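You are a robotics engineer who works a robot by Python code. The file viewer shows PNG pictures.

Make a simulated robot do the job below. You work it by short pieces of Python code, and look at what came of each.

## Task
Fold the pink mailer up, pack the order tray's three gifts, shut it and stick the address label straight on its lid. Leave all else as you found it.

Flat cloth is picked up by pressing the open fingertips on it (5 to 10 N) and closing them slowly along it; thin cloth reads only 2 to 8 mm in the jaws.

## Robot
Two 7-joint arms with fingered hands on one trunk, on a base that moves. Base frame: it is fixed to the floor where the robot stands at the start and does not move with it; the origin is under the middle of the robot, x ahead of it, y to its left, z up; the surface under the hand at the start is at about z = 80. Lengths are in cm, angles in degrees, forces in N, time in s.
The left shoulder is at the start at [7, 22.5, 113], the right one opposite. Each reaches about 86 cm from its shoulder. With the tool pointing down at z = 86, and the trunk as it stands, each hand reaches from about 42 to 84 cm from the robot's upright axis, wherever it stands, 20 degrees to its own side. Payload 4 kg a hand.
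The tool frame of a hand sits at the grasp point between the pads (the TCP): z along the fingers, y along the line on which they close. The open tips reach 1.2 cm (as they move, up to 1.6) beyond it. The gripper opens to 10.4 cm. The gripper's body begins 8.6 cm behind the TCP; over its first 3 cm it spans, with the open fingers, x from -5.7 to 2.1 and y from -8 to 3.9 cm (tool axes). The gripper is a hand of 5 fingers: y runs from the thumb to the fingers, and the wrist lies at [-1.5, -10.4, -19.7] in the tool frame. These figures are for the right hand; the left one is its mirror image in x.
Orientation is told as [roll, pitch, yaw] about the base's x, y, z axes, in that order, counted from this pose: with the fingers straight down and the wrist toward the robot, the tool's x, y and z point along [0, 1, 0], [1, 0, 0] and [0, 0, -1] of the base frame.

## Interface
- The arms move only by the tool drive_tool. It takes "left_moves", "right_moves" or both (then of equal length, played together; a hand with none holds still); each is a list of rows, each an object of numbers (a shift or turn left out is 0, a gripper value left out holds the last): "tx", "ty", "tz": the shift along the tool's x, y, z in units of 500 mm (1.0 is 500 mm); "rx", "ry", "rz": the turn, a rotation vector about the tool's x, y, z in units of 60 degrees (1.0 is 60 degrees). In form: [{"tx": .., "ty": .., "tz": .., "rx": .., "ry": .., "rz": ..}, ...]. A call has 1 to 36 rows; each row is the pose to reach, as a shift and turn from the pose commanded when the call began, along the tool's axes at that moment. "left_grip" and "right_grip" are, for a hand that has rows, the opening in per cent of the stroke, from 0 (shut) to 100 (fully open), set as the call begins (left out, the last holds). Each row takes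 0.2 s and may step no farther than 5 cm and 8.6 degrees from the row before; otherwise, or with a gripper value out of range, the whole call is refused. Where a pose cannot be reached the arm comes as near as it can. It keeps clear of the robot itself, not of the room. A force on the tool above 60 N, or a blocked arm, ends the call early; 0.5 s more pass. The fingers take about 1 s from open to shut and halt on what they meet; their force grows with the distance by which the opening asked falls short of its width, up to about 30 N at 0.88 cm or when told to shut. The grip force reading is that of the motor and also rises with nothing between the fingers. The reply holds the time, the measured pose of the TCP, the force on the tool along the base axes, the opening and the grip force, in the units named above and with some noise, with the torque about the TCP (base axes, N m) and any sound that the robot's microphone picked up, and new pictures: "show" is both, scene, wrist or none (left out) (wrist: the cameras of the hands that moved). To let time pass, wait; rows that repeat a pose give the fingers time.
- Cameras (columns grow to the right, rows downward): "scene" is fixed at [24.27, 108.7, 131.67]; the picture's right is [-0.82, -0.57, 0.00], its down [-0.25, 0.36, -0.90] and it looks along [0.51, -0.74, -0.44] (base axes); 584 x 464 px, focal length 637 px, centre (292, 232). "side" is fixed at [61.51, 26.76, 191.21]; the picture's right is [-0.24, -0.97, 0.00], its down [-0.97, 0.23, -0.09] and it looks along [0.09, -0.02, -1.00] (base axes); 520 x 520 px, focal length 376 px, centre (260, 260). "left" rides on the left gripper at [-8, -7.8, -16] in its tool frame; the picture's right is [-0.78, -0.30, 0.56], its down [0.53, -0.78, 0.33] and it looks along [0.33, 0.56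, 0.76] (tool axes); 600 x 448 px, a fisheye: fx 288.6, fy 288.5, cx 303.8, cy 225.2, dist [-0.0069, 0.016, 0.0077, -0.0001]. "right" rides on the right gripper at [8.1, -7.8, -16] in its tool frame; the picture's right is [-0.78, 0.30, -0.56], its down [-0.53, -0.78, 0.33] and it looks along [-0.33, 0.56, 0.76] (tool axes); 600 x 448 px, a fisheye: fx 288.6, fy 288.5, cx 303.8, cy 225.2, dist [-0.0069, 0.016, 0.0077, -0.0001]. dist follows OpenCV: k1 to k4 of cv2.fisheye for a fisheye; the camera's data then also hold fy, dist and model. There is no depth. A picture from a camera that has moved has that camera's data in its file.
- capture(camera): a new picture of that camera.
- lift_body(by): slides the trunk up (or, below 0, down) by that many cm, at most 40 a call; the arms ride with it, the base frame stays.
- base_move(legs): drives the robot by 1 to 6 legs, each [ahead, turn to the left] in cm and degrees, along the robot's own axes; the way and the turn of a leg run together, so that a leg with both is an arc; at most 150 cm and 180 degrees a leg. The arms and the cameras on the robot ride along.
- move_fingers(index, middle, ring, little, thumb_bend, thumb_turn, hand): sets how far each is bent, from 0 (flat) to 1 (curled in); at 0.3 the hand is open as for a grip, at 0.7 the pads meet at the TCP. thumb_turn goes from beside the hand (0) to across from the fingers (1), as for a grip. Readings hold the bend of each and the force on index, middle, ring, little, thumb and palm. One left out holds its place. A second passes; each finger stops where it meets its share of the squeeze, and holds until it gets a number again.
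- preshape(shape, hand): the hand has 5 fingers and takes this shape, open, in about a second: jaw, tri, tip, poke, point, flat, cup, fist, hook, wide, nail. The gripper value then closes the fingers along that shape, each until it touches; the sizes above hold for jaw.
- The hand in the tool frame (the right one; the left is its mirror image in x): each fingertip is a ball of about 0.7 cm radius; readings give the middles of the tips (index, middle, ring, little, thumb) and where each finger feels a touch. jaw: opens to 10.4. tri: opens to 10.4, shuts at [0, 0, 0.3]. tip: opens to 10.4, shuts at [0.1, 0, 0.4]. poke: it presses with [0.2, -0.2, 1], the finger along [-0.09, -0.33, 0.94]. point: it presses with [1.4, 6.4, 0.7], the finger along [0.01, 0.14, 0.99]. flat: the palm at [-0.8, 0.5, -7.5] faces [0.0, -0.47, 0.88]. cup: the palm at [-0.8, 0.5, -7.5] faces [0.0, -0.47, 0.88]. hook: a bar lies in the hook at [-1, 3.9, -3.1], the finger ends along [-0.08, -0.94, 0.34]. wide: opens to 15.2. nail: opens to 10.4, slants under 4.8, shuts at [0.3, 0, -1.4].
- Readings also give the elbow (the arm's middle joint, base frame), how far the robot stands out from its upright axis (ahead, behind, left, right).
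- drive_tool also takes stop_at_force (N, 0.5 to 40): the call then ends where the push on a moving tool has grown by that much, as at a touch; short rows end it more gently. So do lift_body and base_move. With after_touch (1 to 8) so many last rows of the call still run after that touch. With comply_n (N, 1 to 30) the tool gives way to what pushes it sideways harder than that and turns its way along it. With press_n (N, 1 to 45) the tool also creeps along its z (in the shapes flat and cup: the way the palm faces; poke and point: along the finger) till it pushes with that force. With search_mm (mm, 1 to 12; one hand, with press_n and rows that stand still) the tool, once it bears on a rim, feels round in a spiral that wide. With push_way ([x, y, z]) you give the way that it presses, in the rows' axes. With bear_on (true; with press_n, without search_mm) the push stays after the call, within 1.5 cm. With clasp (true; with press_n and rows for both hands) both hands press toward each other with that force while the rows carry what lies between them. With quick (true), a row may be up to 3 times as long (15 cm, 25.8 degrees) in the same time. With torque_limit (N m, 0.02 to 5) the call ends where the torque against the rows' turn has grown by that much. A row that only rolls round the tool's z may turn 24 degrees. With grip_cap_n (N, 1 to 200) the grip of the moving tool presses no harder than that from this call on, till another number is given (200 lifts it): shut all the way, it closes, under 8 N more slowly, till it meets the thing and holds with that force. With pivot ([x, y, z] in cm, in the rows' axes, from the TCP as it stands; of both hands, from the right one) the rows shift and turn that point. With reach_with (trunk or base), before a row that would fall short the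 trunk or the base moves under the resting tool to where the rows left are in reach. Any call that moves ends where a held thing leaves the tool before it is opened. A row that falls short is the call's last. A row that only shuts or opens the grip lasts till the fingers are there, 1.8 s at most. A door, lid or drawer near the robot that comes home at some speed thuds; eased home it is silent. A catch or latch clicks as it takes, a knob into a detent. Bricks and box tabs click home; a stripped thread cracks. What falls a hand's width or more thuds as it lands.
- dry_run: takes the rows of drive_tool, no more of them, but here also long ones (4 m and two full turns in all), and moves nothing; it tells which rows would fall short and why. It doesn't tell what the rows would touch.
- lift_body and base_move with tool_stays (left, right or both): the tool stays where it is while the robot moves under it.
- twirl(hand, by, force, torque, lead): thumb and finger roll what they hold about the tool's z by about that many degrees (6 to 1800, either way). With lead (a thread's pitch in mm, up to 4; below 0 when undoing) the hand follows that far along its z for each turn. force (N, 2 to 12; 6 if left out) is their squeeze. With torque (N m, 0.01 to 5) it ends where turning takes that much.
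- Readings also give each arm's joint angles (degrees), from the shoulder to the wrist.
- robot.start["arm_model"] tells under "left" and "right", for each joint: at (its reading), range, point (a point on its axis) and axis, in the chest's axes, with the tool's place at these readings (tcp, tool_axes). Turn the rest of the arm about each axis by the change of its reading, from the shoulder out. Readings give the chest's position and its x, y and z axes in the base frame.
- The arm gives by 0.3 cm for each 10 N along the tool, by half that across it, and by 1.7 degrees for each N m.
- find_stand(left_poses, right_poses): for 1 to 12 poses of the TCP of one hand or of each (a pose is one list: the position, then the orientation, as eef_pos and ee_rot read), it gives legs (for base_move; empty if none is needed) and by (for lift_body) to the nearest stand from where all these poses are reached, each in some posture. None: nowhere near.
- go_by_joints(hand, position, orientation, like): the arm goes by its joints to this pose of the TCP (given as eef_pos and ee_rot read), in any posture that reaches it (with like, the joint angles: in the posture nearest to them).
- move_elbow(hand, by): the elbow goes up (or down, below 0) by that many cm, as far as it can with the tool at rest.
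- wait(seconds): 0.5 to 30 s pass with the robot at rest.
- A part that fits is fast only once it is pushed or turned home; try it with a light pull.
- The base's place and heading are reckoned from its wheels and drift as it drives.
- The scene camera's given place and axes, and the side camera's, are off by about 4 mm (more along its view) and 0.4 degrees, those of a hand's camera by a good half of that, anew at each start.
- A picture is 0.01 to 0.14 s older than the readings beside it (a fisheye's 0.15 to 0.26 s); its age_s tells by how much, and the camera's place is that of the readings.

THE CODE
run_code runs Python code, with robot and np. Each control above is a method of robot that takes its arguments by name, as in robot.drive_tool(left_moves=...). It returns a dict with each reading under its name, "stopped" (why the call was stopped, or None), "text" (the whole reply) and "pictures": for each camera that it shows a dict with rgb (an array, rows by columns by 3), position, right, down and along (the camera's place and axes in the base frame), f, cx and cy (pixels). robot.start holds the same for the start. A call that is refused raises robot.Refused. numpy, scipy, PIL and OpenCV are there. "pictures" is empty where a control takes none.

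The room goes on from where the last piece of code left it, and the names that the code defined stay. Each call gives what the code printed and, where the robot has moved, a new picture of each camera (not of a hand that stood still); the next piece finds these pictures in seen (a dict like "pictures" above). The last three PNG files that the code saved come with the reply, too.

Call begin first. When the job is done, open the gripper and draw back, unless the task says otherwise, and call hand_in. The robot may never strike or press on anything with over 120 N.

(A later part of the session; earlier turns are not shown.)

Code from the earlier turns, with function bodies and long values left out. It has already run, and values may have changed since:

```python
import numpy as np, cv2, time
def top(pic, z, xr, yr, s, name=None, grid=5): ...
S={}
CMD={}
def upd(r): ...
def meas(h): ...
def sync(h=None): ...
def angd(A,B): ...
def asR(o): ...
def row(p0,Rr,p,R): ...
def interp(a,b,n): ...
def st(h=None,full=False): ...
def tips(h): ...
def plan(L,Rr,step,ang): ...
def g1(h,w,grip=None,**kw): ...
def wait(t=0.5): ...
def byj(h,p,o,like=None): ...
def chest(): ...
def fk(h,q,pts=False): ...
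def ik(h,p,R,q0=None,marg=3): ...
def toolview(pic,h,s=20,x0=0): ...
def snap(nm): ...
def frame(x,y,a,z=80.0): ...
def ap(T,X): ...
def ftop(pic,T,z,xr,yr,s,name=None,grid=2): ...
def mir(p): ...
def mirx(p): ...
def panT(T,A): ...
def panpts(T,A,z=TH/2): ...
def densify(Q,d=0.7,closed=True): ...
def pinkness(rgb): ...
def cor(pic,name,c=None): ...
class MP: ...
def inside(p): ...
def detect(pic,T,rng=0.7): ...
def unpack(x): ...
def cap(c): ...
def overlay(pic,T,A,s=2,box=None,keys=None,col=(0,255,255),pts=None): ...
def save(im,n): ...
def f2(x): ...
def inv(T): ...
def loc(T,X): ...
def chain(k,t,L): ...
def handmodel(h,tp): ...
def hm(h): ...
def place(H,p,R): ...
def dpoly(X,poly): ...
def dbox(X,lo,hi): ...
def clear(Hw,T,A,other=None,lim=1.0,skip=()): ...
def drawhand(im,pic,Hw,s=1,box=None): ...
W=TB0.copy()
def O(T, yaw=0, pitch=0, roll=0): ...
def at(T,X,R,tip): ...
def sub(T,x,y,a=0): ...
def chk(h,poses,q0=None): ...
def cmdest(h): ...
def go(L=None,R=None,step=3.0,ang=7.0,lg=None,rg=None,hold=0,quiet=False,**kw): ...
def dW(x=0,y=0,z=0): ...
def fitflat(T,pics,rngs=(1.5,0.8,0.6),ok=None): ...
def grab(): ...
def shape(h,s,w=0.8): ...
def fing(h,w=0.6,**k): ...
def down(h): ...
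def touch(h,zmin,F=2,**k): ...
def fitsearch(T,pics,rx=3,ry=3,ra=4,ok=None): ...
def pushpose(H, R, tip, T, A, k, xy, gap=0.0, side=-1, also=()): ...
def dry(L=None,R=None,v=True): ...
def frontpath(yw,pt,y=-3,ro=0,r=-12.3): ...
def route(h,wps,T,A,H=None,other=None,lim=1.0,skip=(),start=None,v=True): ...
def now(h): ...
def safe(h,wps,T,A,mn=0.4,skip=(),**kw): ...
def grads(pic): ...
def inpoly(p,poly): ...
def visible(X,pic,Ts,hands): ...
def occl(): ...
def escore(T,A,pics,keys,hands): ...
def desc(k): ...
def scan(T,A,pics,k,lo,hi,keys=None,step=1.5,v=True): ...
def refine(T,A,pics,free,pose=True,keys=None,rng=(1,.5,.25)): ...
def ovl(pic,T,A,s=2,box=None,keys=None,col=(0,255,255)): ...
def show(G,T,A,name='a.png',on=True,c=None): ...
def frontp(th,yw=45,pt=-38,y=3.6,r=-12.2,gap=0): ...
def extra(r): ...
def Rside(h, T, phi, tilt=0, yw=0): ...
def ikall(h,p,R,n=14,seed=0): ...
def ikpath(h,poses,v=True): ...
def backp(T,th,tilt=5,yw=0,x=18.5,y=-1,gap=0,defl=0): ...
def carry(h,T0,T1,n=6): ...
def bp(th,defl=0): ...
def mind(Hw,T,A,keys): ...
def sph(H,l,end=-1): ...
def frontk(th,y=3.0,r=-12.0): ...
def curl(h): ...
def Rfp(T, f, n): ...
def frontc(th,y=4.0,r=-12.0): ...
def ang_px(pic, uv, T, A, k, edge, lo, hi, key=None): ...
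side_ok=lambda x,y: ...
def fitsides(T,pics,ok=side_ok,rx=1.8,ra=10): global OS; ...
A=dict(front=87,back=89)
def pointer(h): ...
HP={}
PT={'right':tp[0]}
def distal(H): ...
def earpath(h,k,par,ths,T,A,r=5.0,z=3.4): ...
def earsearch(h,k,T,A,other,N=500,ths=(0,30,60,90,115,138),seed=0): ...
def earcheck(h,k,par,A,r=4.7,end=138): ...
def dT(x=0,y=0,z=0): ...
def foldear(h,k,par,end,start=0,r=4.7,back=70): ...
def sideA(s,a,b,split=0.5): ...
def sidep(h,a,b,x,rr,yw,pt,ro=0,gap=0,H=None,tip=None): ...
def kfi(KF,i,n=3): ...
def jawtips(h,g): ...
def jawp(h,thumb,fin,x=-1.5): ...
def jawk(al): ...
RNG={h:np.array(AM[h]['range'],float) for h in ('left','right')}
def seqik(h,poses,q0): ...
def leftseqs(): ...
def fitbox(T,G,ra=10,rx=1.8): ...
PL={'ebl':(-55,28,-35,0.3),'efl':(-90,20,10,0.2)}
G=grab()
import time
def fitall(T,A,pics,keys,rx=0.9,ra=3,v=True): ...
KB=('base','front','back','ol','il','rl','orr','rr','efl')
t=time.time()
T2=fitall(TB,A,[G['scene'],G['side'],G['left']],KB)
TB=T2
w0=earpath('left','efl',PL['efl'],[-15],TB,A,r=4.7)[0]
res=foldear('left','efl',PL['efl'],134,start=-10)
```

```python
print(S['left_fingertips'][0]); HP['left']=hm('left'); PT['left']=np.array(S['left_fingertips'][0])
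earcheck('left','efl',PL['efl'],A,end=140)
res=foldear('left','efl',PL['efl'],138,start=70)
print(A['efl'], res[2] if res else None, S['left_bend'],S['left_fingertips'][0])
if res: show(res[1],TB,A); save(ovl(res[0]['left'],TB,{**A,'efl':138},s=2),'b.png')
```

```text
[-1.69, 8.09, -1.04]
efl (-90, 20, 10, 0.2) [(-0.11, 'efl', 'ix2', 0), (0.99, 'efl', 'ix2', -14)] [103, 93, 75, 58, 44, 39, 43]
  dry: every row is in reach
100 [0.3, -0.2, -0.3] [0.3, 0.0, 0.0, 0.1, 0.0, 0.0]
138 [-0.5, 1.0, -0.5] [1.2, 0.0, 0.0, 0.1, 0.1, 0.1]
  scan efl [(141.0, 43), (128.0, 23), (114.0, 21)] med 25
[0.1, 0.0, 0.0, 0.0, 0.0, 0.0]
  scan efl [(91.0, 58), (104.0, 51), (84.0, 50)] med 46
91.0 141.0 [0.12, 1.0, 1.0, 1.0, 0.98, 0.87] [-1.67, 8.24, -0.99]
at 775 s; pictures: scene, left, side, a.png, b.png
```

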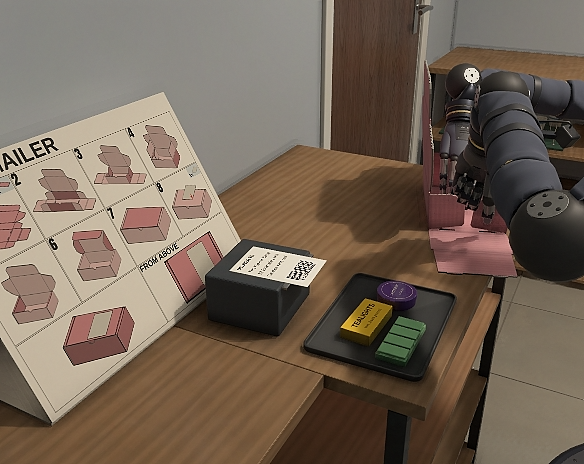

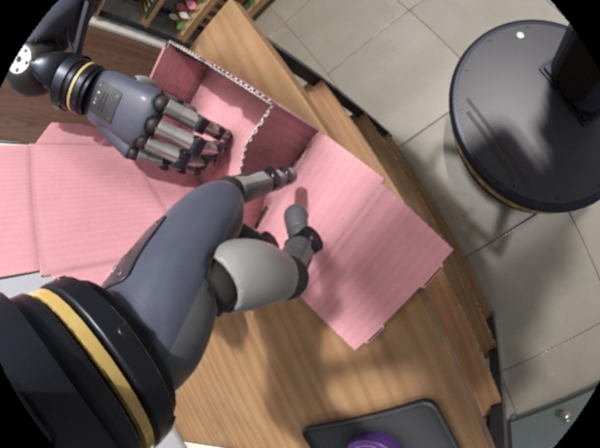

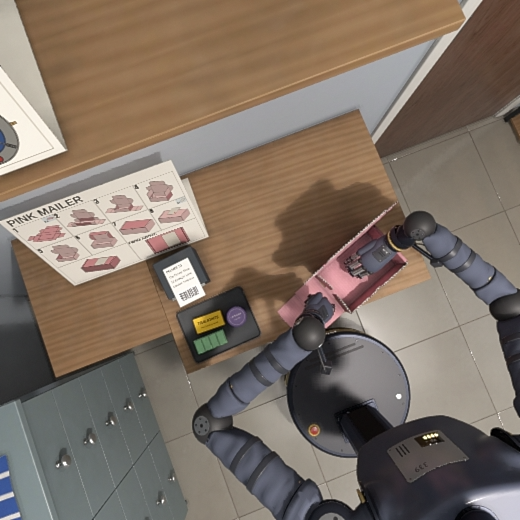

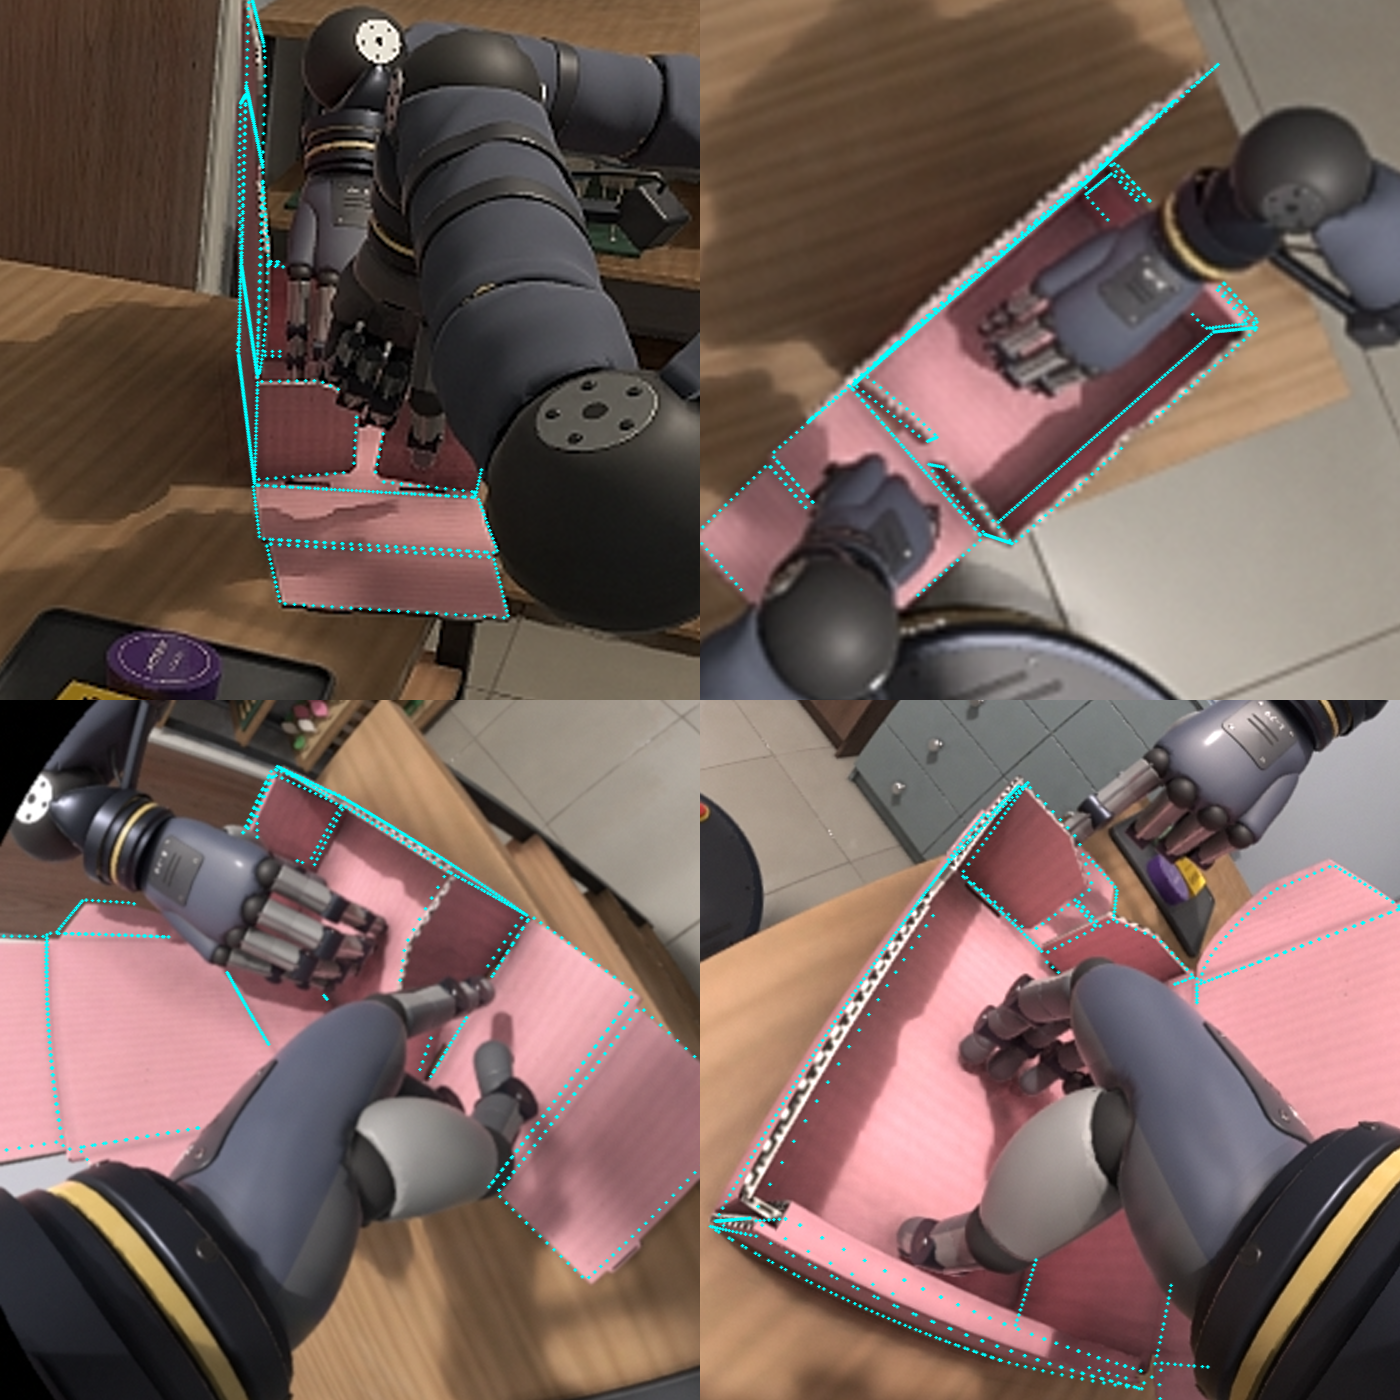

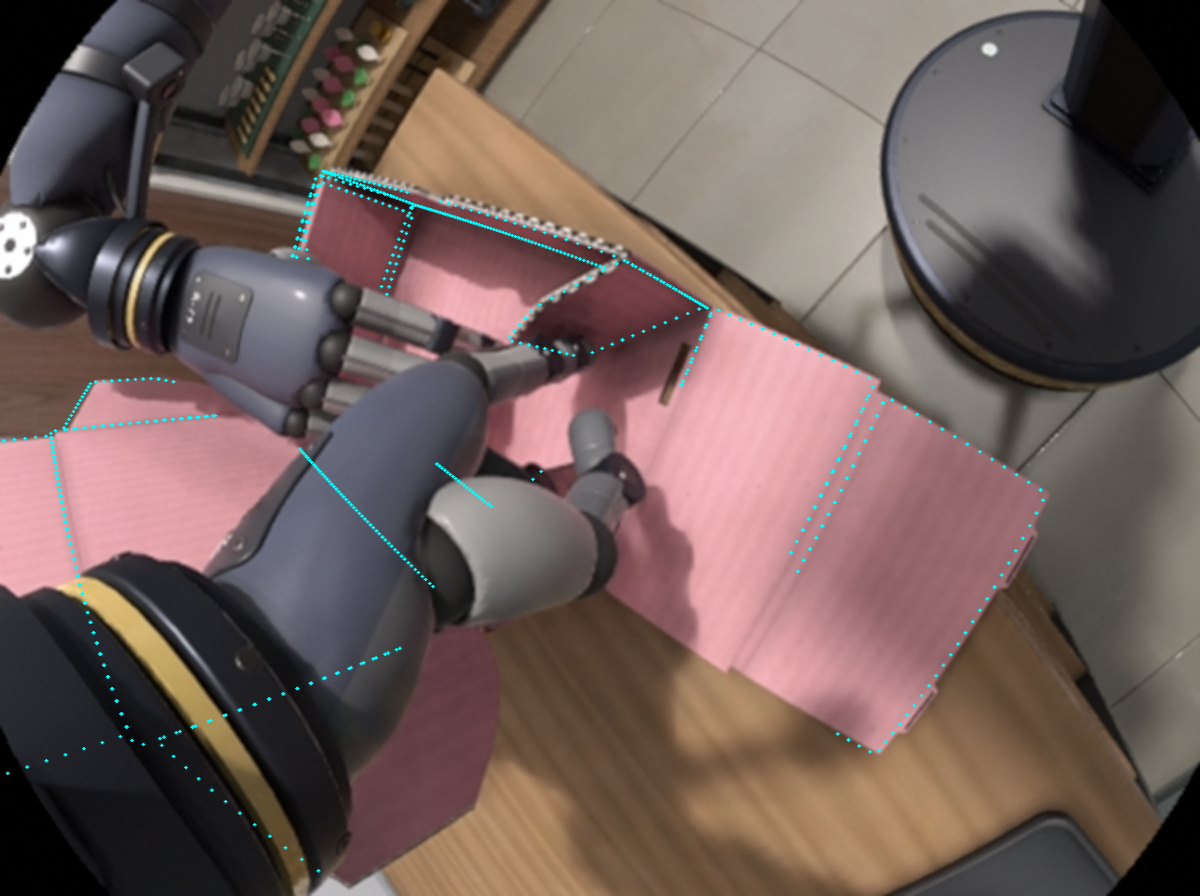

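```python
safe('left',[(CMD['left'][0]+dT(0,3,0),None),(CMD['left'][0]+dT(0,5,4),None)],TB,A,step=1.5,stop_at_force=5,mn=0.2)
fing('left',index=0.08); HP['left']=hm('left'); PT['left']=np.array(S['left_fingertips'][0]); print(PT['left'])
q0=S['left_joint angles']
for yw,pt in [(35,-38),(45,-38),(55,-38),(65,-38),(55,-30),(65,-30),(75,-30),(65,-22)]:
    w=sidep('left',0,0,-4.6,5.6,yw,pt,gap=0.3)
    pre=(w[0]+dT(-2,4,-0.5),w[1])
    r=seqik('left',[(pre[0]+[0,0,8],pre[1]),pre,w],q0)
    c=clear(place(HP['left'],*w),TB,A,None,lim=2.5)
    print(yw,pt,r[:3],r[3][-1],r[4][-1],c[:4])
```

```text
route l {}
L p [51.04 20.59 89.66] rpy [  9.8  19.8 -76.8] F [-0.1 -0.7 -0.2] w 3.87 ff [0.0, 0.1, 0.1, 0.1, 0.1, 0.1] j [ 56  45 -60 123  69 -87 -20]
[-0.94  8.7  -1.38]
35 -38 (np.float64(0.0), np.float64(0.0), array([81, 77, 45,  9, 86, 42, 54])) [-45.  53.  17.] [  18.   54. -100.  119.  -71.  -71.  113.] [(0.3, 'il', 'ix2'), (1.47, 'table', 'ix3')]
45 -38 (np.float64(0.0), np.float64(0.0), array([85, 73, 44, 11, 79, 54, 46])) [-45.  55.  20.] [  22.   60. -101.  118.  -77.  -59.  120.] [(0.3, 'il', 'ix2'), (1.47, 'table', 'ix3')]
55 -38 (np.float64(0.0), np.float64(0.0), array([ 14,  70, 121,  13, 109,  95, 144])) [-62.  51.  16.] [-32.  47. -26. 115.  46.  11. -23.] [(0.3, 'il', 'ix2'), (1.47, 'table', 'ix3')]
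65 -38 (np.float64(0.0), np.float64(0.0), array([ 79,  64,  61,  18,  92,  77, 141])) [-47.  57.  23.] [ 16.  68. -83. 112.  71.  32. -31.] [(0.3, 'il', 'ix3'), (1.47, 'table', 'ix3')]
55 -30 (np.float64(0.0), np.float64(0.0), array([84, 63, 53,  7, 80, 74, 46])) [-46.  57.  24.] [ 22.  68. -93. 122. -72. -38. 117.] [(0.3, 'il', 'ix2'), (1.47, 'table', 'ix3')]
65 -30 (np.float64(0.0), np.float64(0.0), array([ 85,  60,  57,  12,  73,  85, 125])) [-46.  58.  25.] [ 22.  71. -87. 118.  91.  25. -47.] [(0.3, 'il', 'ix2'), (1.47, 'table', 'ix3')]
75 -30 (np.float64(0.0), np.float64(0.0), array([ 90,  59,  58,  17, 111,  91, 162])) [-46.  58.  26.] [ 25.  72. -85. 113.  53.  17. -10.] [(0.3, 'il', 'ix3'), (1.47, 'table', 'ix3'), (1.61, 'table', 'li1'), (2.4, 'table', 'ri1')]
65 -22 (np.float64(0.01), np.float64(0.0), array([88, 57, 53,  7, 84, 93, 48])) [-45.  59.  27.] [ 31.  73. -94. 124. -59. -21. 107.] [(0.3, 'il', 'ix2'), (1.47, 'table', 'ix3')]
at 780 s; pictures: scene, left, side
```

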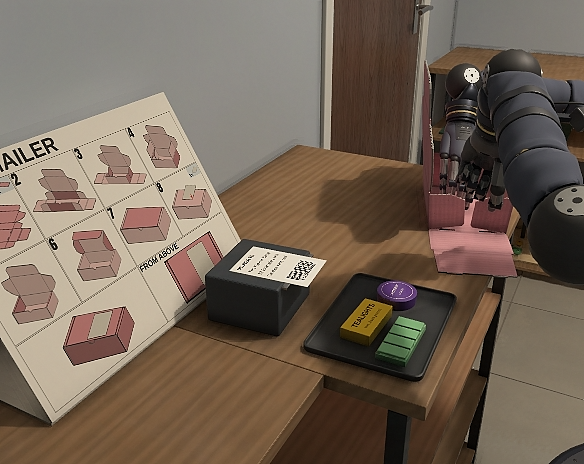

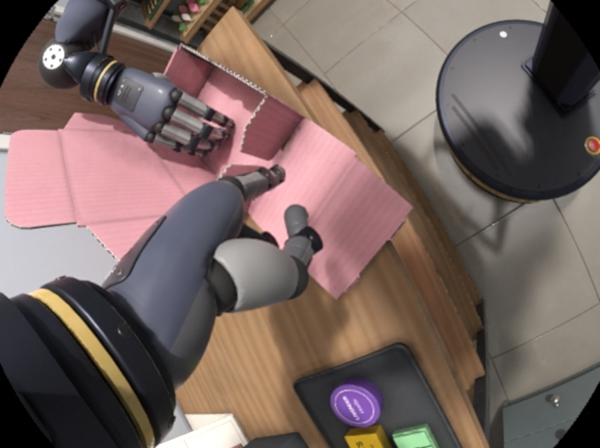

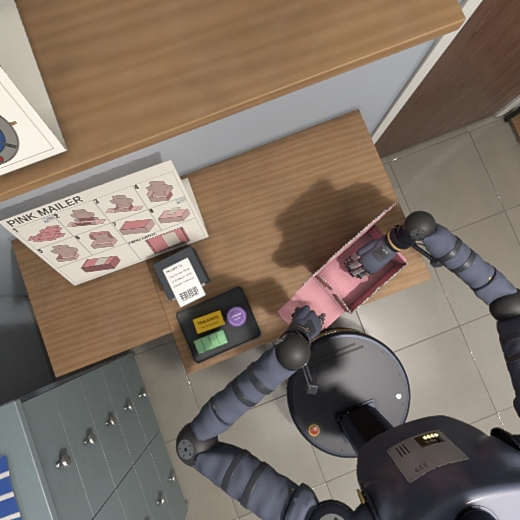

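```python
rs=np.random.RandomState(0)
def sols(h,p,R,n=16,q0s=None):
    out=[]
    for i in range(n):
        q0=np.array([rs.uniform(-45,60),rs.uniform(10,70),rs.uniform(-70,60),110,rs.uniform(60,120),-45,rs.uniform(-60,30)])
        q,e,ea=ik(h,p,R,q0)
        if e<0.05 and ea<0.3:
            _,_,J=fk(h,q,True); mg=np.minimum(q-RNG[h][:,0],RNG[h][:,1]-q).min()
            out.append((q.round().astype(int).tolist(),int(mg),loc(W,J[3]).round().astype(int).tolist()))
    return out
for yw,pt in [(45,-30),(55,-30),(65,-30),(55,-18),(65,-18),(75,-18),(65,-8)]:
    w=sidep('left',0,0,-4.8,5.4,yw,pt,gap=0.3)
    c=clear(place(HP['left'],*w),TB,A,None,lim=1.5)
    so=[s for s in sols('left',*w) if s[0][5]<0 and 0<s[0][4] and s[1]>3]
    so.sort(key=lambda s:s[2][2])
    print(yw,pt,loc(TB,w[0]+w[1]@PT['left']).round(1),c[:3]); 
    for s in so[:1]+so[len(so)//2:len(so)//2+1]+so[-1:]: print('     ',s)
```

```text
45 -30 [-4.8 24.  -1.7] [(0.3, 'il', 'ix2')]
      ([-45, 5, 1, 125, 62, -26, -64], 19, [-73, 31, 12])
      ([-45, 13, -3, 125, 55, -19, -53], 19, [-72, 35, 12])
      ([-44, 17, -6, 125, 48, -15, -43], 19, [-72, 37, 13])
55 -30 [-4.8 24.  -1.7] [(0.3, 'il', 'ix2')]
      ([-40, 14, 3, 122, 73, -32, -68], 21, [-70, 36, 11])
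      ([-38, 37, -12, 122, 58, -10, -41], 21, [-66, 47, 15])
      ([-37, 42, -17, 122, 34, -6, -13], 21, [-64, 49, 16])
65 -30 [-4.8 24.  -1.7] [(0.3, 'il', 'ix2')]
      ([-34, 12, 9, 118, 78, -50, -76], 25, [-67, 35, 9])
      ([-35, 30, -2, 118, 86, -31, -71], 25, [-66, 44, 12])
      ([-35, 36, -7, 118, 88, -25, -71], 25, [-65, 47, 14])
55 -18 [-4.8 24.  -2.3] [(0.3, 'il', 'ix2')]
      ([-38, 15, 2, 130, 46, -45, -42], 13, [-69, 36, 10])
      ([-38, 26, -4, 130, 40, -37, -28], 13, [-68, 42, 12])
      ([-36, 37, -11, 130, 30, -29, -10], 13, [-65, 47, 14])
65 -18 [-4.8 24.  -2.2] [(0.3, 'il', 'ix2')]
      ([-33, 23, 3, 126, 59, -49, -49], 17, [-66, 40, 10])
      ([-33, 37, -6, 126, 56, -36, -36], 17, [-64, 47, 14])
      ([-24, 58, -25, 126, 34, -19, -1], 17, [-57, 55, 20])
75 -18 [-4.8 24.  -2.1] [(0.3, 'il', 'ix2')]
      ([-27, 35, -2, 121, 71, -48, -54], 22, [-62, 46, 12])
      ([-19, 60, -24, 121, 73, -22, -39], 22, [-55, 56, 20])
      ([3, 71, -54, 121, 55, -8, -13], 22, [-49, 58, 25])
65 -8 [-4.8 24.  -2.9] [(0.3, 'il', 'ix2')]
      ([-29, 29, -2, 131, 45, -57, -30], 13, [-63, 44, 10])
      ([-28, 34, -5, 131, 45, -54, -26], 13, [-62, 46, 12])
      ([-7, 66, -41, 131, 25, -31, 20], 13, [-51, 57, 22])
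at 780 s; pictures: none, as the robot has not moved
```

```python
KL=[(0,0,-4.8,5.4,66,-27),(12,0,-4.3,5.2,66,-27),(25,0,-3,5,66,-27),(52,0,-1.5,5,66,-27),(90,0,-1.5,5,66,-25),(90,30,-1.5,5,66,-22),(90,60,-1.5,5,66,-14),(90,90,-1.5,5,70,2),(90,118,-1.5,4.8,75,17)]
oth=now('right'); ws=[]
for i in range(len(KL)-1):
    for k in ([KL[0]] if i==0 else [])+kfi(KL,i,2):
        w=sidep('left',*k); ws.append(w); AA={**A,**sideA('l',k[0],k[1])}
        Hw=place(HP['left'],*w); c=clear(Hw,TB,AA,oth,lim=1.2)
        print(np.round(k,1).tolist(),loc(panT(TB,AA)['il'],w[0]+w[1]@PT['left']).round(1),c[:4])
r=seqik('left',ws,[-35,30,-2,118,86,-31,-71]); print(r[:3]); print(np.c_[r[4],r[3]].astype(int))
```

```text
[0.0, 0.0, -4.8, 5.4, 66.0, -27.0] [-4.8 24.  -1.5] [(0.0, 'il', 'ix2')]
[6.0, 0.0, -4.6, 5.3, 66.0, -27.0] [-4.5 23.9 -1.3] [(0.0, 'il', 'ix2')]
[12.0, 0.0, -4.3, 5.2, 66.0, -27.0] [-4.3 23.8 -1.1] [(0.0, 'il', 'ix2')]
[18.5, 0.0, -3.6, 5.1, 66.0, -27.0] [-3.6 23.7 -0.9] [(0.0, 'il', 'ix2')]
[25.0, 0.0, -3.0, 5.0, 66.0, -27.0] [-3.  23.6 -0.7] [(0.0, 'il', 'ix3')]
[38.5, 0.0, -2.2, 5.0, 66.0, -27.0] [-2.3 23.5 -0.7] [(0.0, 'il', 'ix3')]
[52.0, 0.0, -1.5, 5.0, 66.0, -27.0] [-1.5 23.5 -0.7] [(0.0, 'il', 'ix3')]
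[71.0, 0.0, -1.5, 5.0, 66.0, -26.0] [-1.5 23.5 -0.7] [(-0.0, 'il', 'ix3')]
[90.0, 0.0, -1.5, 5.0, 66.0, -25.0] [-1.5 23.5 -0.7] [(-0.0, 'il', 'ix3')]
[90.0, 15.0, -1.5, 5.0, 66.0, -23.5] [-1.5 23.6 -0.7] [(0.0, 'il', 'ix3')]
[90.0, 30.0, -1.5, 5.0, 66.0, -22.0] [-1.5 23.6 -0.7] [(0.0, 'il', 'ix3')]
[90.0, 45.0, -1.5, 5.0, 66.0, -18.0] [-1.5 23.6 -0.7] [(0.0, 'il', 'ix3')]
[90.0, 60.0, -1.5, 5.0, 66.0, -14.0] [-1.5 23.6 -0.7] [(0.0, 'il', 'ix3')]
[90.0, 75.0, -1.5, 5.0, 68.0, -6.0] [-1.5 23.6 -0.7] [(-0.0, 'il', 'ix3')]
[90.0, 90.0, -1.5, 5.0, 70.0, 2.0] [-1.5 23.6 -0.7] [(-0.0, 'il', 'ix3'), (3.08, 'other:mi1', 'ix3')]
[90.0, 104.0, -1.5, 4.9, 72.5, 9.5] [-1.5 23.4 -0.7] [(0.0, 'il', 'ix3'), (1.01, 'il', 'th3'), (1.01, 'rl', 'th3'), (2.51, 'other:mi1', 'ix3')]
[90.0, 118.0, -1.5, 4.8, 75.0, 17.0] [-1.5 23.4 -0.7] [(0.0, 'il', 'ix3'), (0.55, 'il', 'th3'), (0.55, 'rl', 'th3'), (0.94, 'ol', 'th3')]
(np.float64(0.0), np.float64(0.0), array([ 31,  28, 112,   6,  86,   3, 109]))
[[ -35   31   -2  121   78  -33  -63  -66   45   12]
 [ -35   32    0  123   76  -35  -59  -65   45   13]
 [ -35   32    1  126   73  -36  -55  -65   45   13]
 [ -33   32    1  128   71  -38  -50  -65   45   12]
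 [ -31   32    2  130   68  -41  -45  -64   45   12]
 [ -27   30    1  133   63  -46  -38  -62   44   10]
 [ -21   28   -1  135   57  -51  -31  -60   43    9]
 [ -13   23   -6  138   47  -59  -23  -56   41    7]
 [  -7   17  -13  137   38  -66  -18  -53   37    5]
 [  -4   15  -15  136   35  -69  -16  -51   36    5]
 [  -1   13  -18  135   32  -72  -14  -50   35    4]
 [   2   11  -21  134   28  -78  -12  -48   33    4]
 [   6    9  -23  132   25  -83  -10  -46   32    4]
 [  13    8  -26  129   26  -93   -8  -42   31    5]
 [  19    6  -28  124   26 -102   -7  -39   30    6]
 [  24    5  -30  119   27 -109   -7  -36   29    7]
 [  32    7  -35  113   33 -112   -3  -33   31   10]]
at 780 s; pictures: none, as the robot has not moved
```

```python
upd(robot.move_elbow(hand='left',by=-10)); st('left'); print(loc(W,S['left_elbow']))
w=sidep('left',*KL[0],gap=0.7)
pre=(w[0]+dT(-2.5,3.5,-0.3),w[1])
print(loc(W,pre[0]),loc(W,pre[0]+pre[1]@PT['left']))
mid=(pre[0]+[0,0,7],O(TB,-70,-8,0))
wps=[(ap(W,[-21,23,8]),O(TB,-80,5,0)),mid,(pre[0]+[0,0,3],pre[1]),pre]
print(route('left',wps,TB,A,other=now('right'),lim=2)); dry(L=wps+[w])
```

```text
L p [51.04 20.59 89.63] rpy [  9.8  19.8 -76.8] F [1.  0.4 0.2] w 4.27 ff [0.1, 0.0, 0.1, 0.0, 0.1, 0.0] j [  35   30  -33  123   56 -108  -31]
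[-32.78  42.88  14.08]
[-28.23  24.69  -7.69] [-24.02  18.86  -2.51]
  route l {'il': (1.25, 'ix3', 2)}
{'il': (1.25, 'ix3', 2)}
  dry: every row is in reach
at 781 s; pictures: scene, side
```

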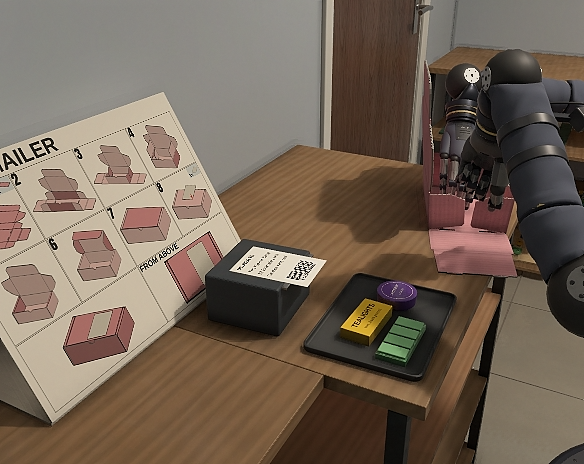

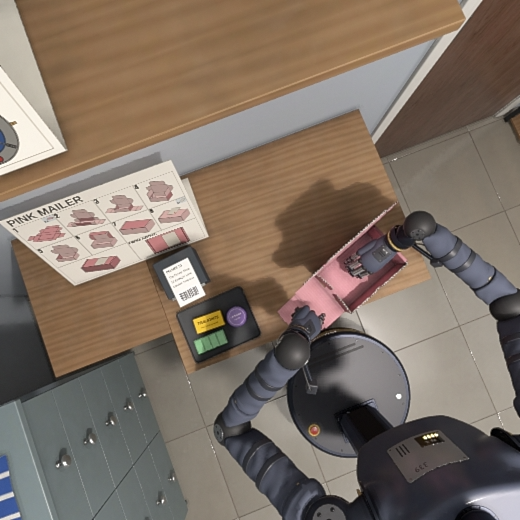

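```python
for q in wps:
    safe('left',[q],TB,A,step=1.5,ang=5,stop_at_force=6,mn=0.5)
print(loc(W,S['left_elbow']))
safe('left',[w],TB,A,step=0.6,stop_at_force=3,mn=0.3)
G=grab(); show(G,TB,A); print(loc(TB,tips('left')[0]),S['left_bend'])
```

```text
route l {}
L p [45.14 23.52 88.1 ] rpy [  0.1   5.2 -53. ] F [ 0.1 -0.2  0.3] w 4.27 ff [0.0, 0.1, 0.1, 0.0, 0.0, 0.1] j [ 15  47 -18 134  64 -87 -10]
  route l {}
L p [37.86 24.1  79.38] rpy [ -0.2  -8.  -42.6] F [-1.1  0.   0. ] w 4.27 ff [0.0, 0.0, 0.0, 0.1, 0.0, 0.0] j [-34  48   0 139  53 -50 -21]
  route l {}
L p [37.79 24.15 75.26] rpy [  0.1 -27.1 -39.2] F [0.9 0.3 0.4] w 4.27 ff [0.1, 0.1, 0.1, 0.1, 0.0, 0.0] j [-45  50  -4 126  97 -15 -71]
  route l {}
L p [37.81 24.26 72.3 ] rpy [  0.2 -27.1 -38.9] F [-0.1 -0.4 -0.5] w 4.27 ff [0.0, 0.1, 0.0, 0.0, 0.0, 0.0] j [-43  44  -5 120 101 -20 -80]
[-65.78  50.4   17.91]
  route l {'il': (0.7, 'ix2', 0)}
L p [41.6  22.14 72.46] rpy [ -0.2 -26.9 -38.8] F [ 0.   0.2 -0.1] w 4.27 ff [0.0, 0.0, 0.0, 0.0, 0.0, 0.0] j [-32  46 -15 119  83 -16 -59]
[-4.82 23.91 -2.37] [0.08, 1.0, 1.0, 1.0, 0.98, 0.87]
at 795 s; pictures: scene, left, side, a.png
```

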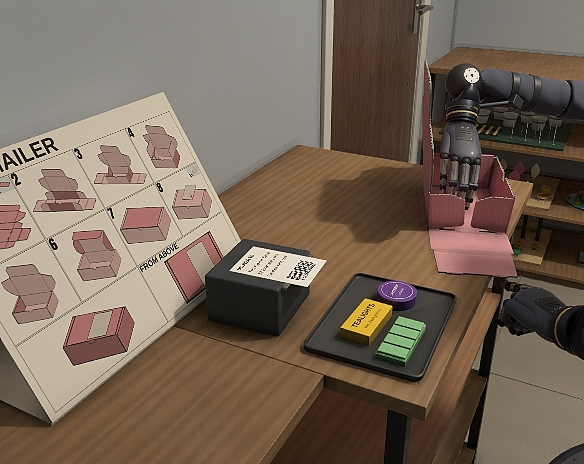

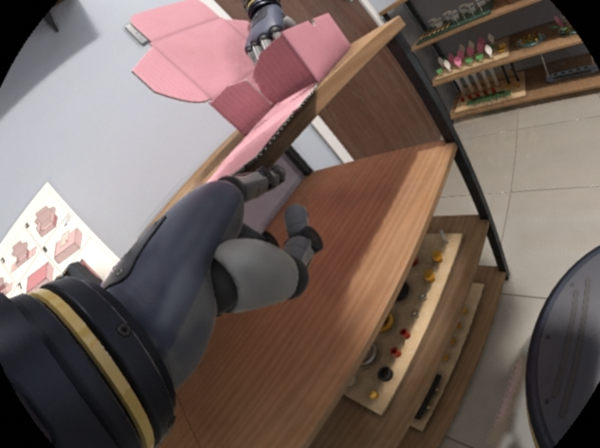

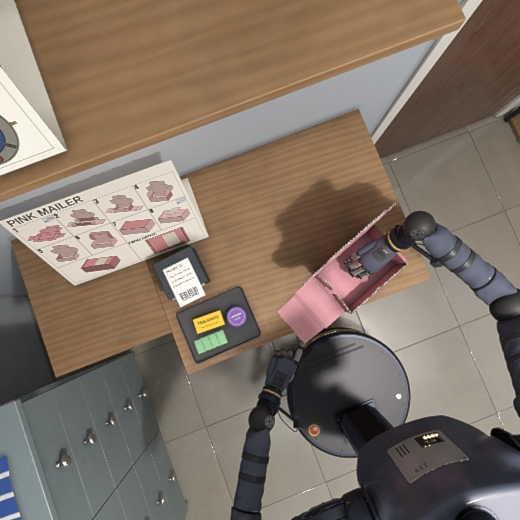

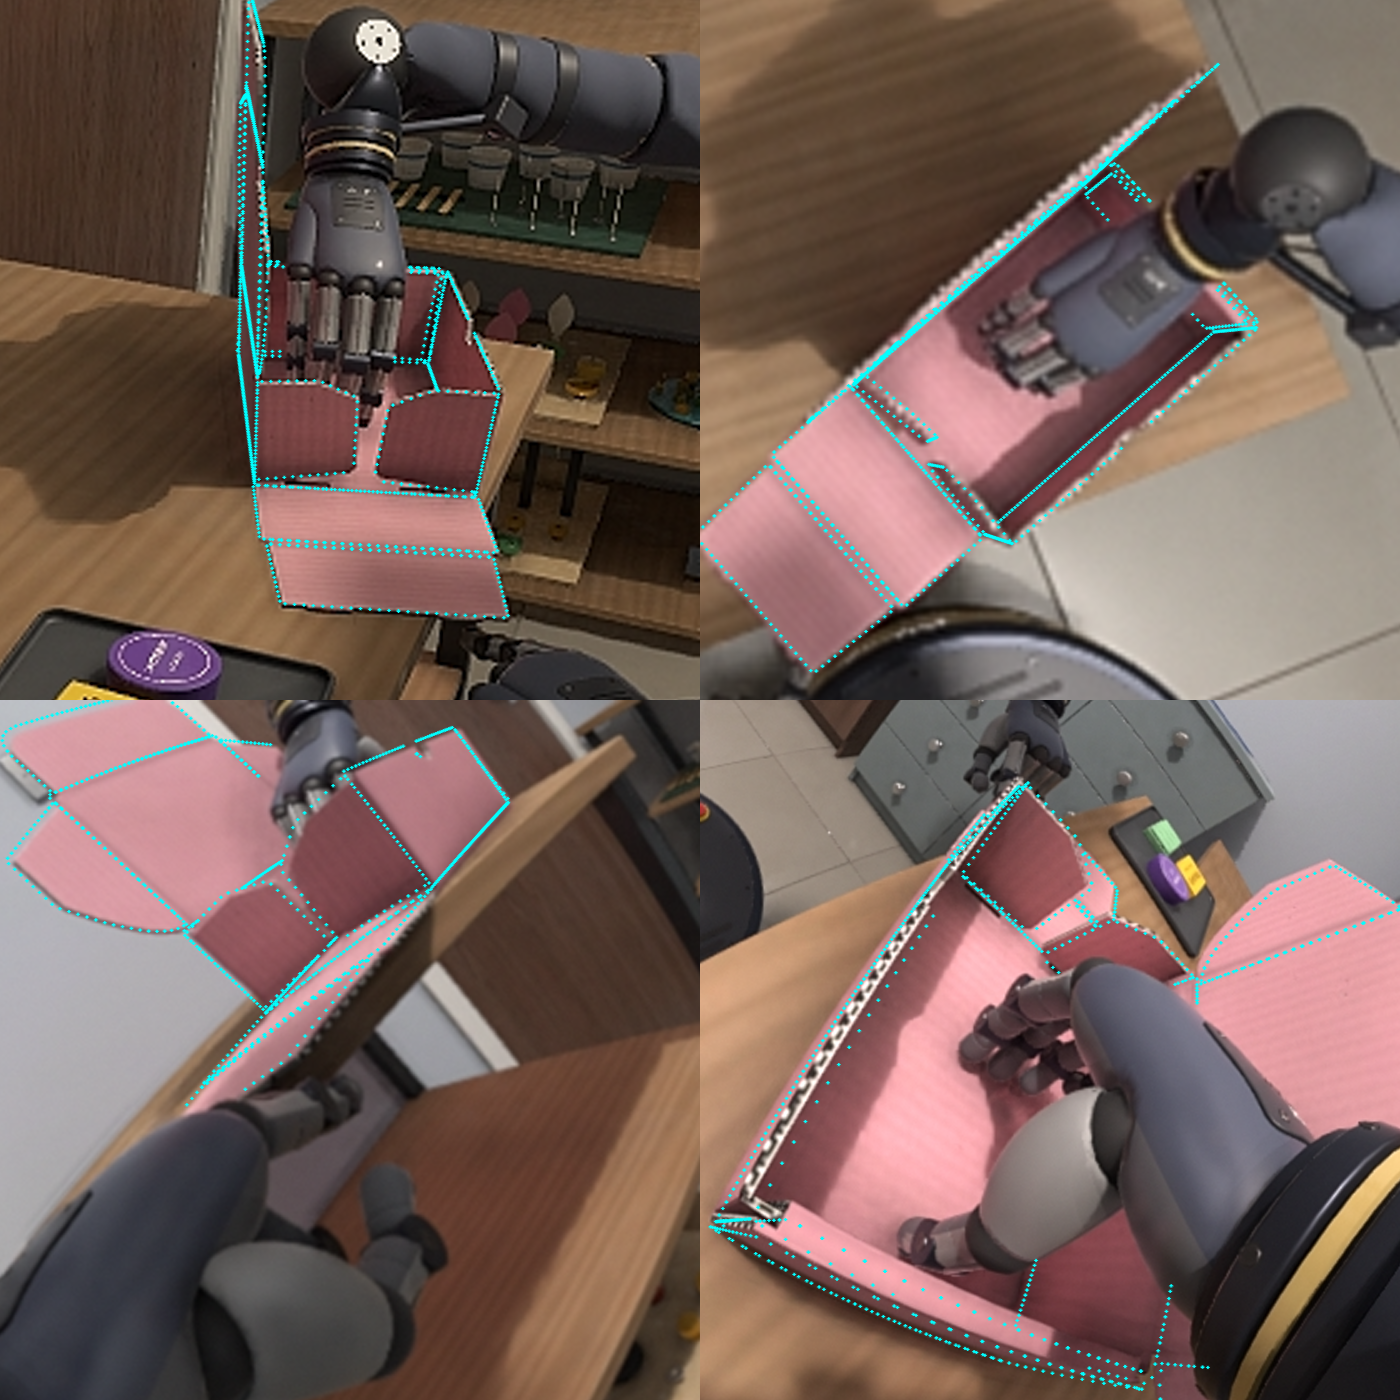

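```python
path=[sidep('left',*KL[0])]+[sidep('left',*k) for i in range(3) for k in kfi(KL,i,3)]
print(dry(L=path))
r=g1('left',path,step=0.6,ang=3,stop_at_force=6); print(S['left_bend'],S['left_touch'],S['right_force'])
G=grab(); AA={**A,**sideA('l',45,15)}; show(G,TB,AA)
```

```text
dry: every row is in reach
True
L p [46.78 19.6  84.42] rpy [ -0.2 -26.9 -38.8] F [-0.6  0.7 -0.3] w 4.81 ff [0.9, 0.1, 0.0, 0.0, 0.0, 0.0] j [-21  39  -6 135  55 -42 -23]
[0.02, 1.0, 1.0, 1.0, 0.98, 0.87] [[-1.52, 10.06, -2.02], None, None, None, None] [1.2, -0.2, 13.4]
at 802 s; pictures: scene, left, side, a.png
```

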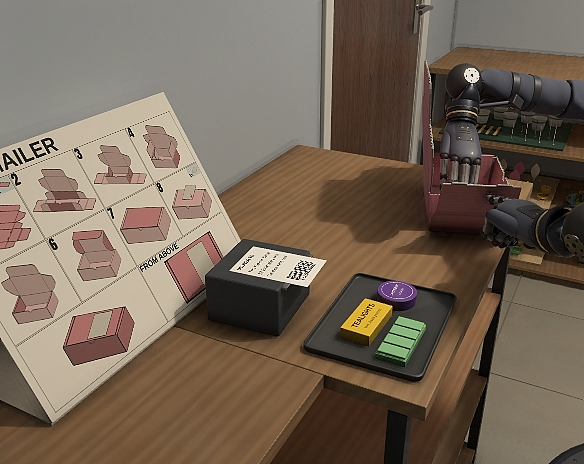

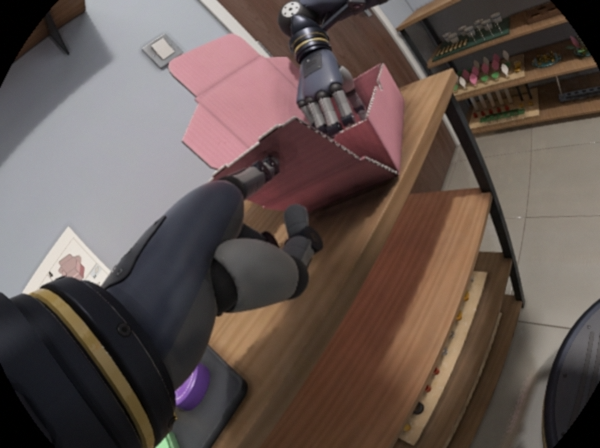

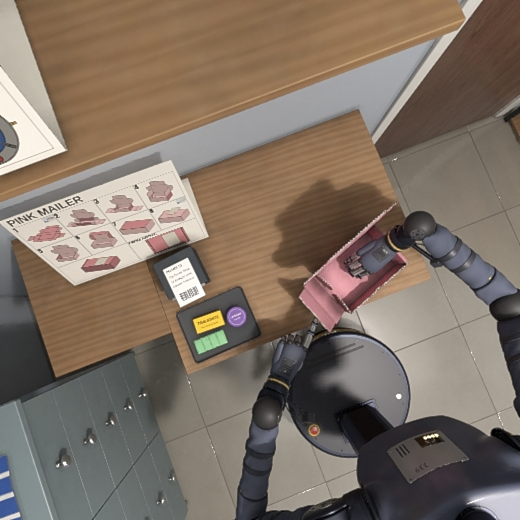

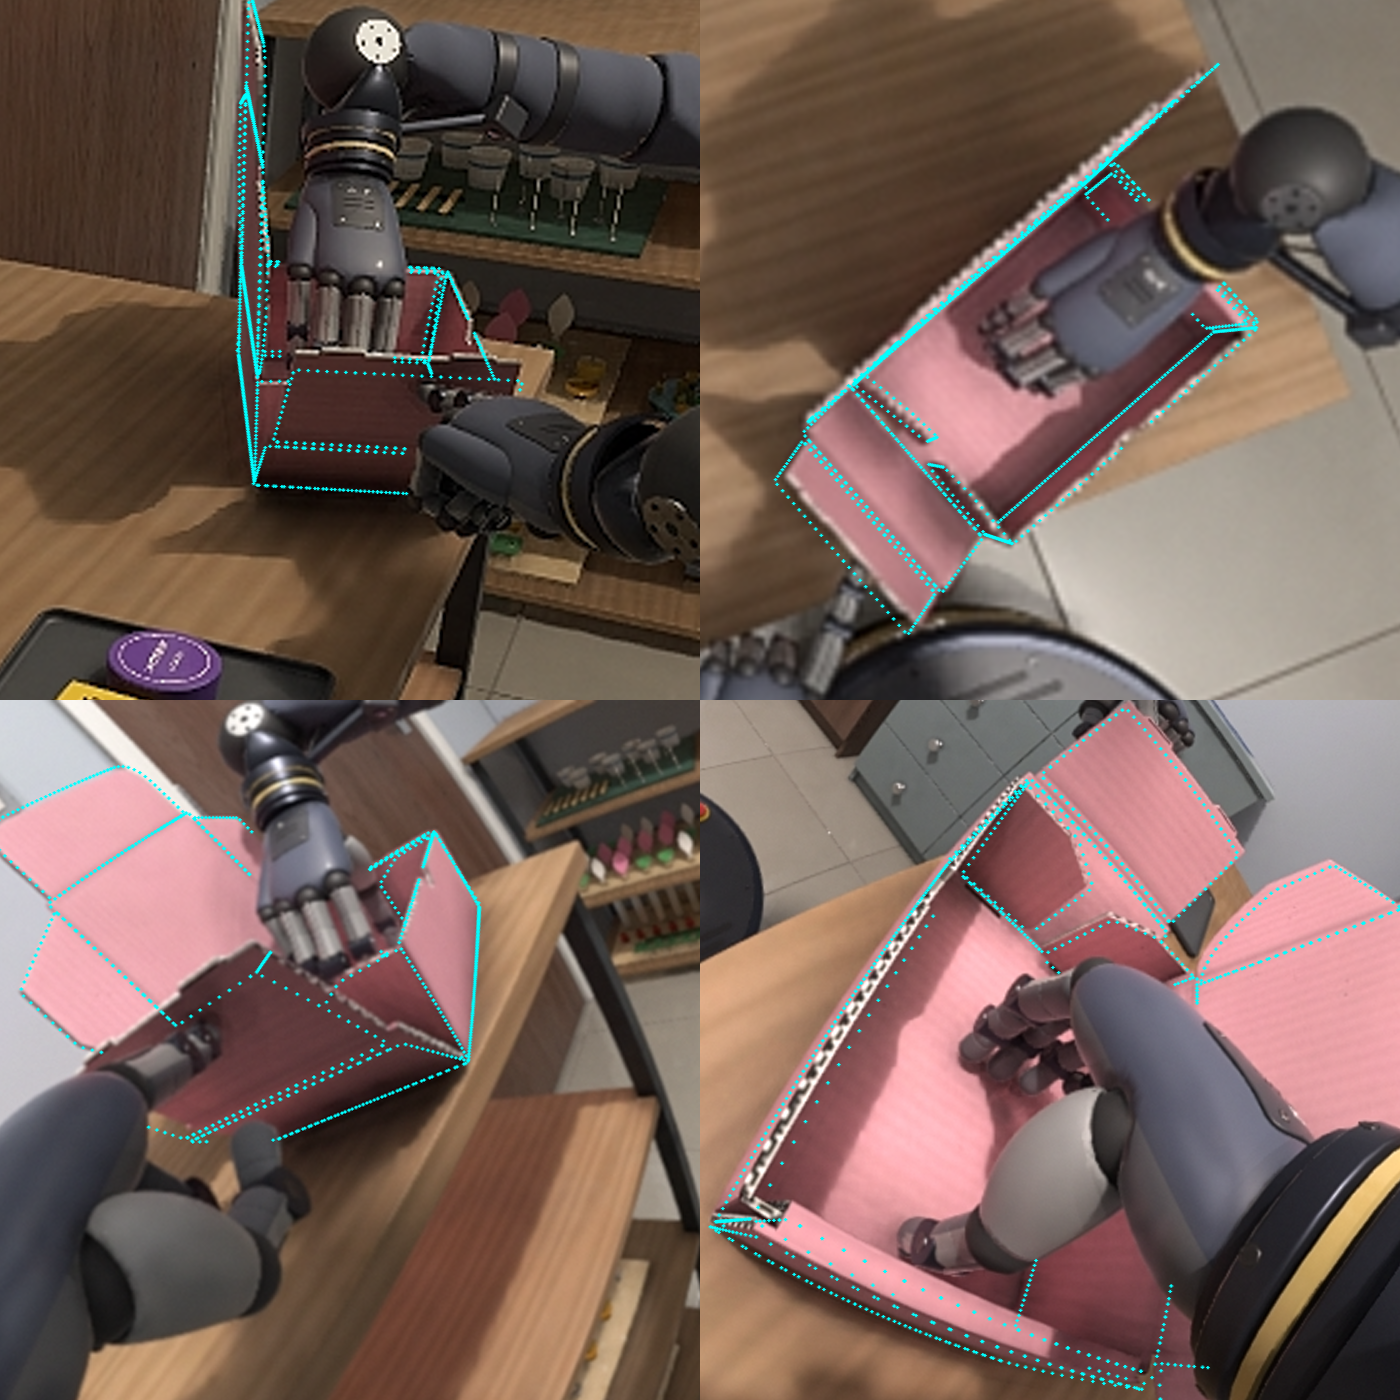

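```python
def repoint(h):
    HP[h]=hm(h); PT[h]=np.array(S[h+'_fingertips'][0]); print('  tip',PT[h],S[h+'_bend'][0])
repoint('left')
KL2=[(56,0,-1.5,5,66,-24),(90,0,-1.5,5,66,-18),(90,30,-1.5,5,66,-14),(90,60,-1.5,5,66,-5),(90,90,-1.5,5,70,11),(90,118,-1.5,4.8,75,26)]
for k in KL2:
    w=sidep('left',*k); AA={**A,**sideA('l',k[0],k[1])}; print(k,clear(place(HP['left'],*w),TB,AA,now('right'),lim=1.2)[:4])
path=[sidep('left',*KL2[0])]+[sidep('left',*k) for k in kfi(KL2,0,4)]
print(dry(L=path+[sidep('left',*k) for k in KL2[2:]]))
r=g1('left',path,step=0.6,ang=3,stop_at_force=6); print(S['left_bend'],S['left_touch'],S['right_force'])
G=grab(); AA={**A,**sideA('l',80,20)}; show(G,TB,AA)
```

```text
tip [-0.99  9.33 -2.04] 0.02
(56, 0, -1.5, 5, 66, -24) [(0.0, 'il', 'ix3')]
(90, 0, -1.5, 5, 66, -18) [(0.0, 'il', 'ix3')]
(90, 30, -1.5, 5, 66, -14) [(0.0, 'il', 'ix3')]
(90, 60, -1.5, 5, 66, -5) [(0.0, 'il', 'ix3')]
(90, 90, -1.5, 5, 70, 11) [(-0.0, 'il', 'ix3'), (3.06, 'other:mi1', 'ix3')]
(90, 118, -1.5, 4.8, 75, 26) [(0.0, 'il', 'ix3'), (1.01, 'il', 'th3'), (1.01, 'rl', 'th3'), (2.43, 'other:mi1', 'ix3')]
  dry: every row is in reach
True
L p [49.26 13.44 88.17] rpy [  0.4 -18.2 -38.7] F [-0.2  1.4 -0.5] w 4.86 ff [0.7, 0.0, 0.0, 0.0, 0.0, 0.1] j [  1  27 -20 138  36 -70  -4]
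[0.01, 1.0, 1.0, 1.0, 0.98, 0.87] [[-1.41, 10.06, -2.11], None, None, None, None] [1.0, -1.3, 14.2]
at 805 s; pictures: scene, left, side, a.png
```

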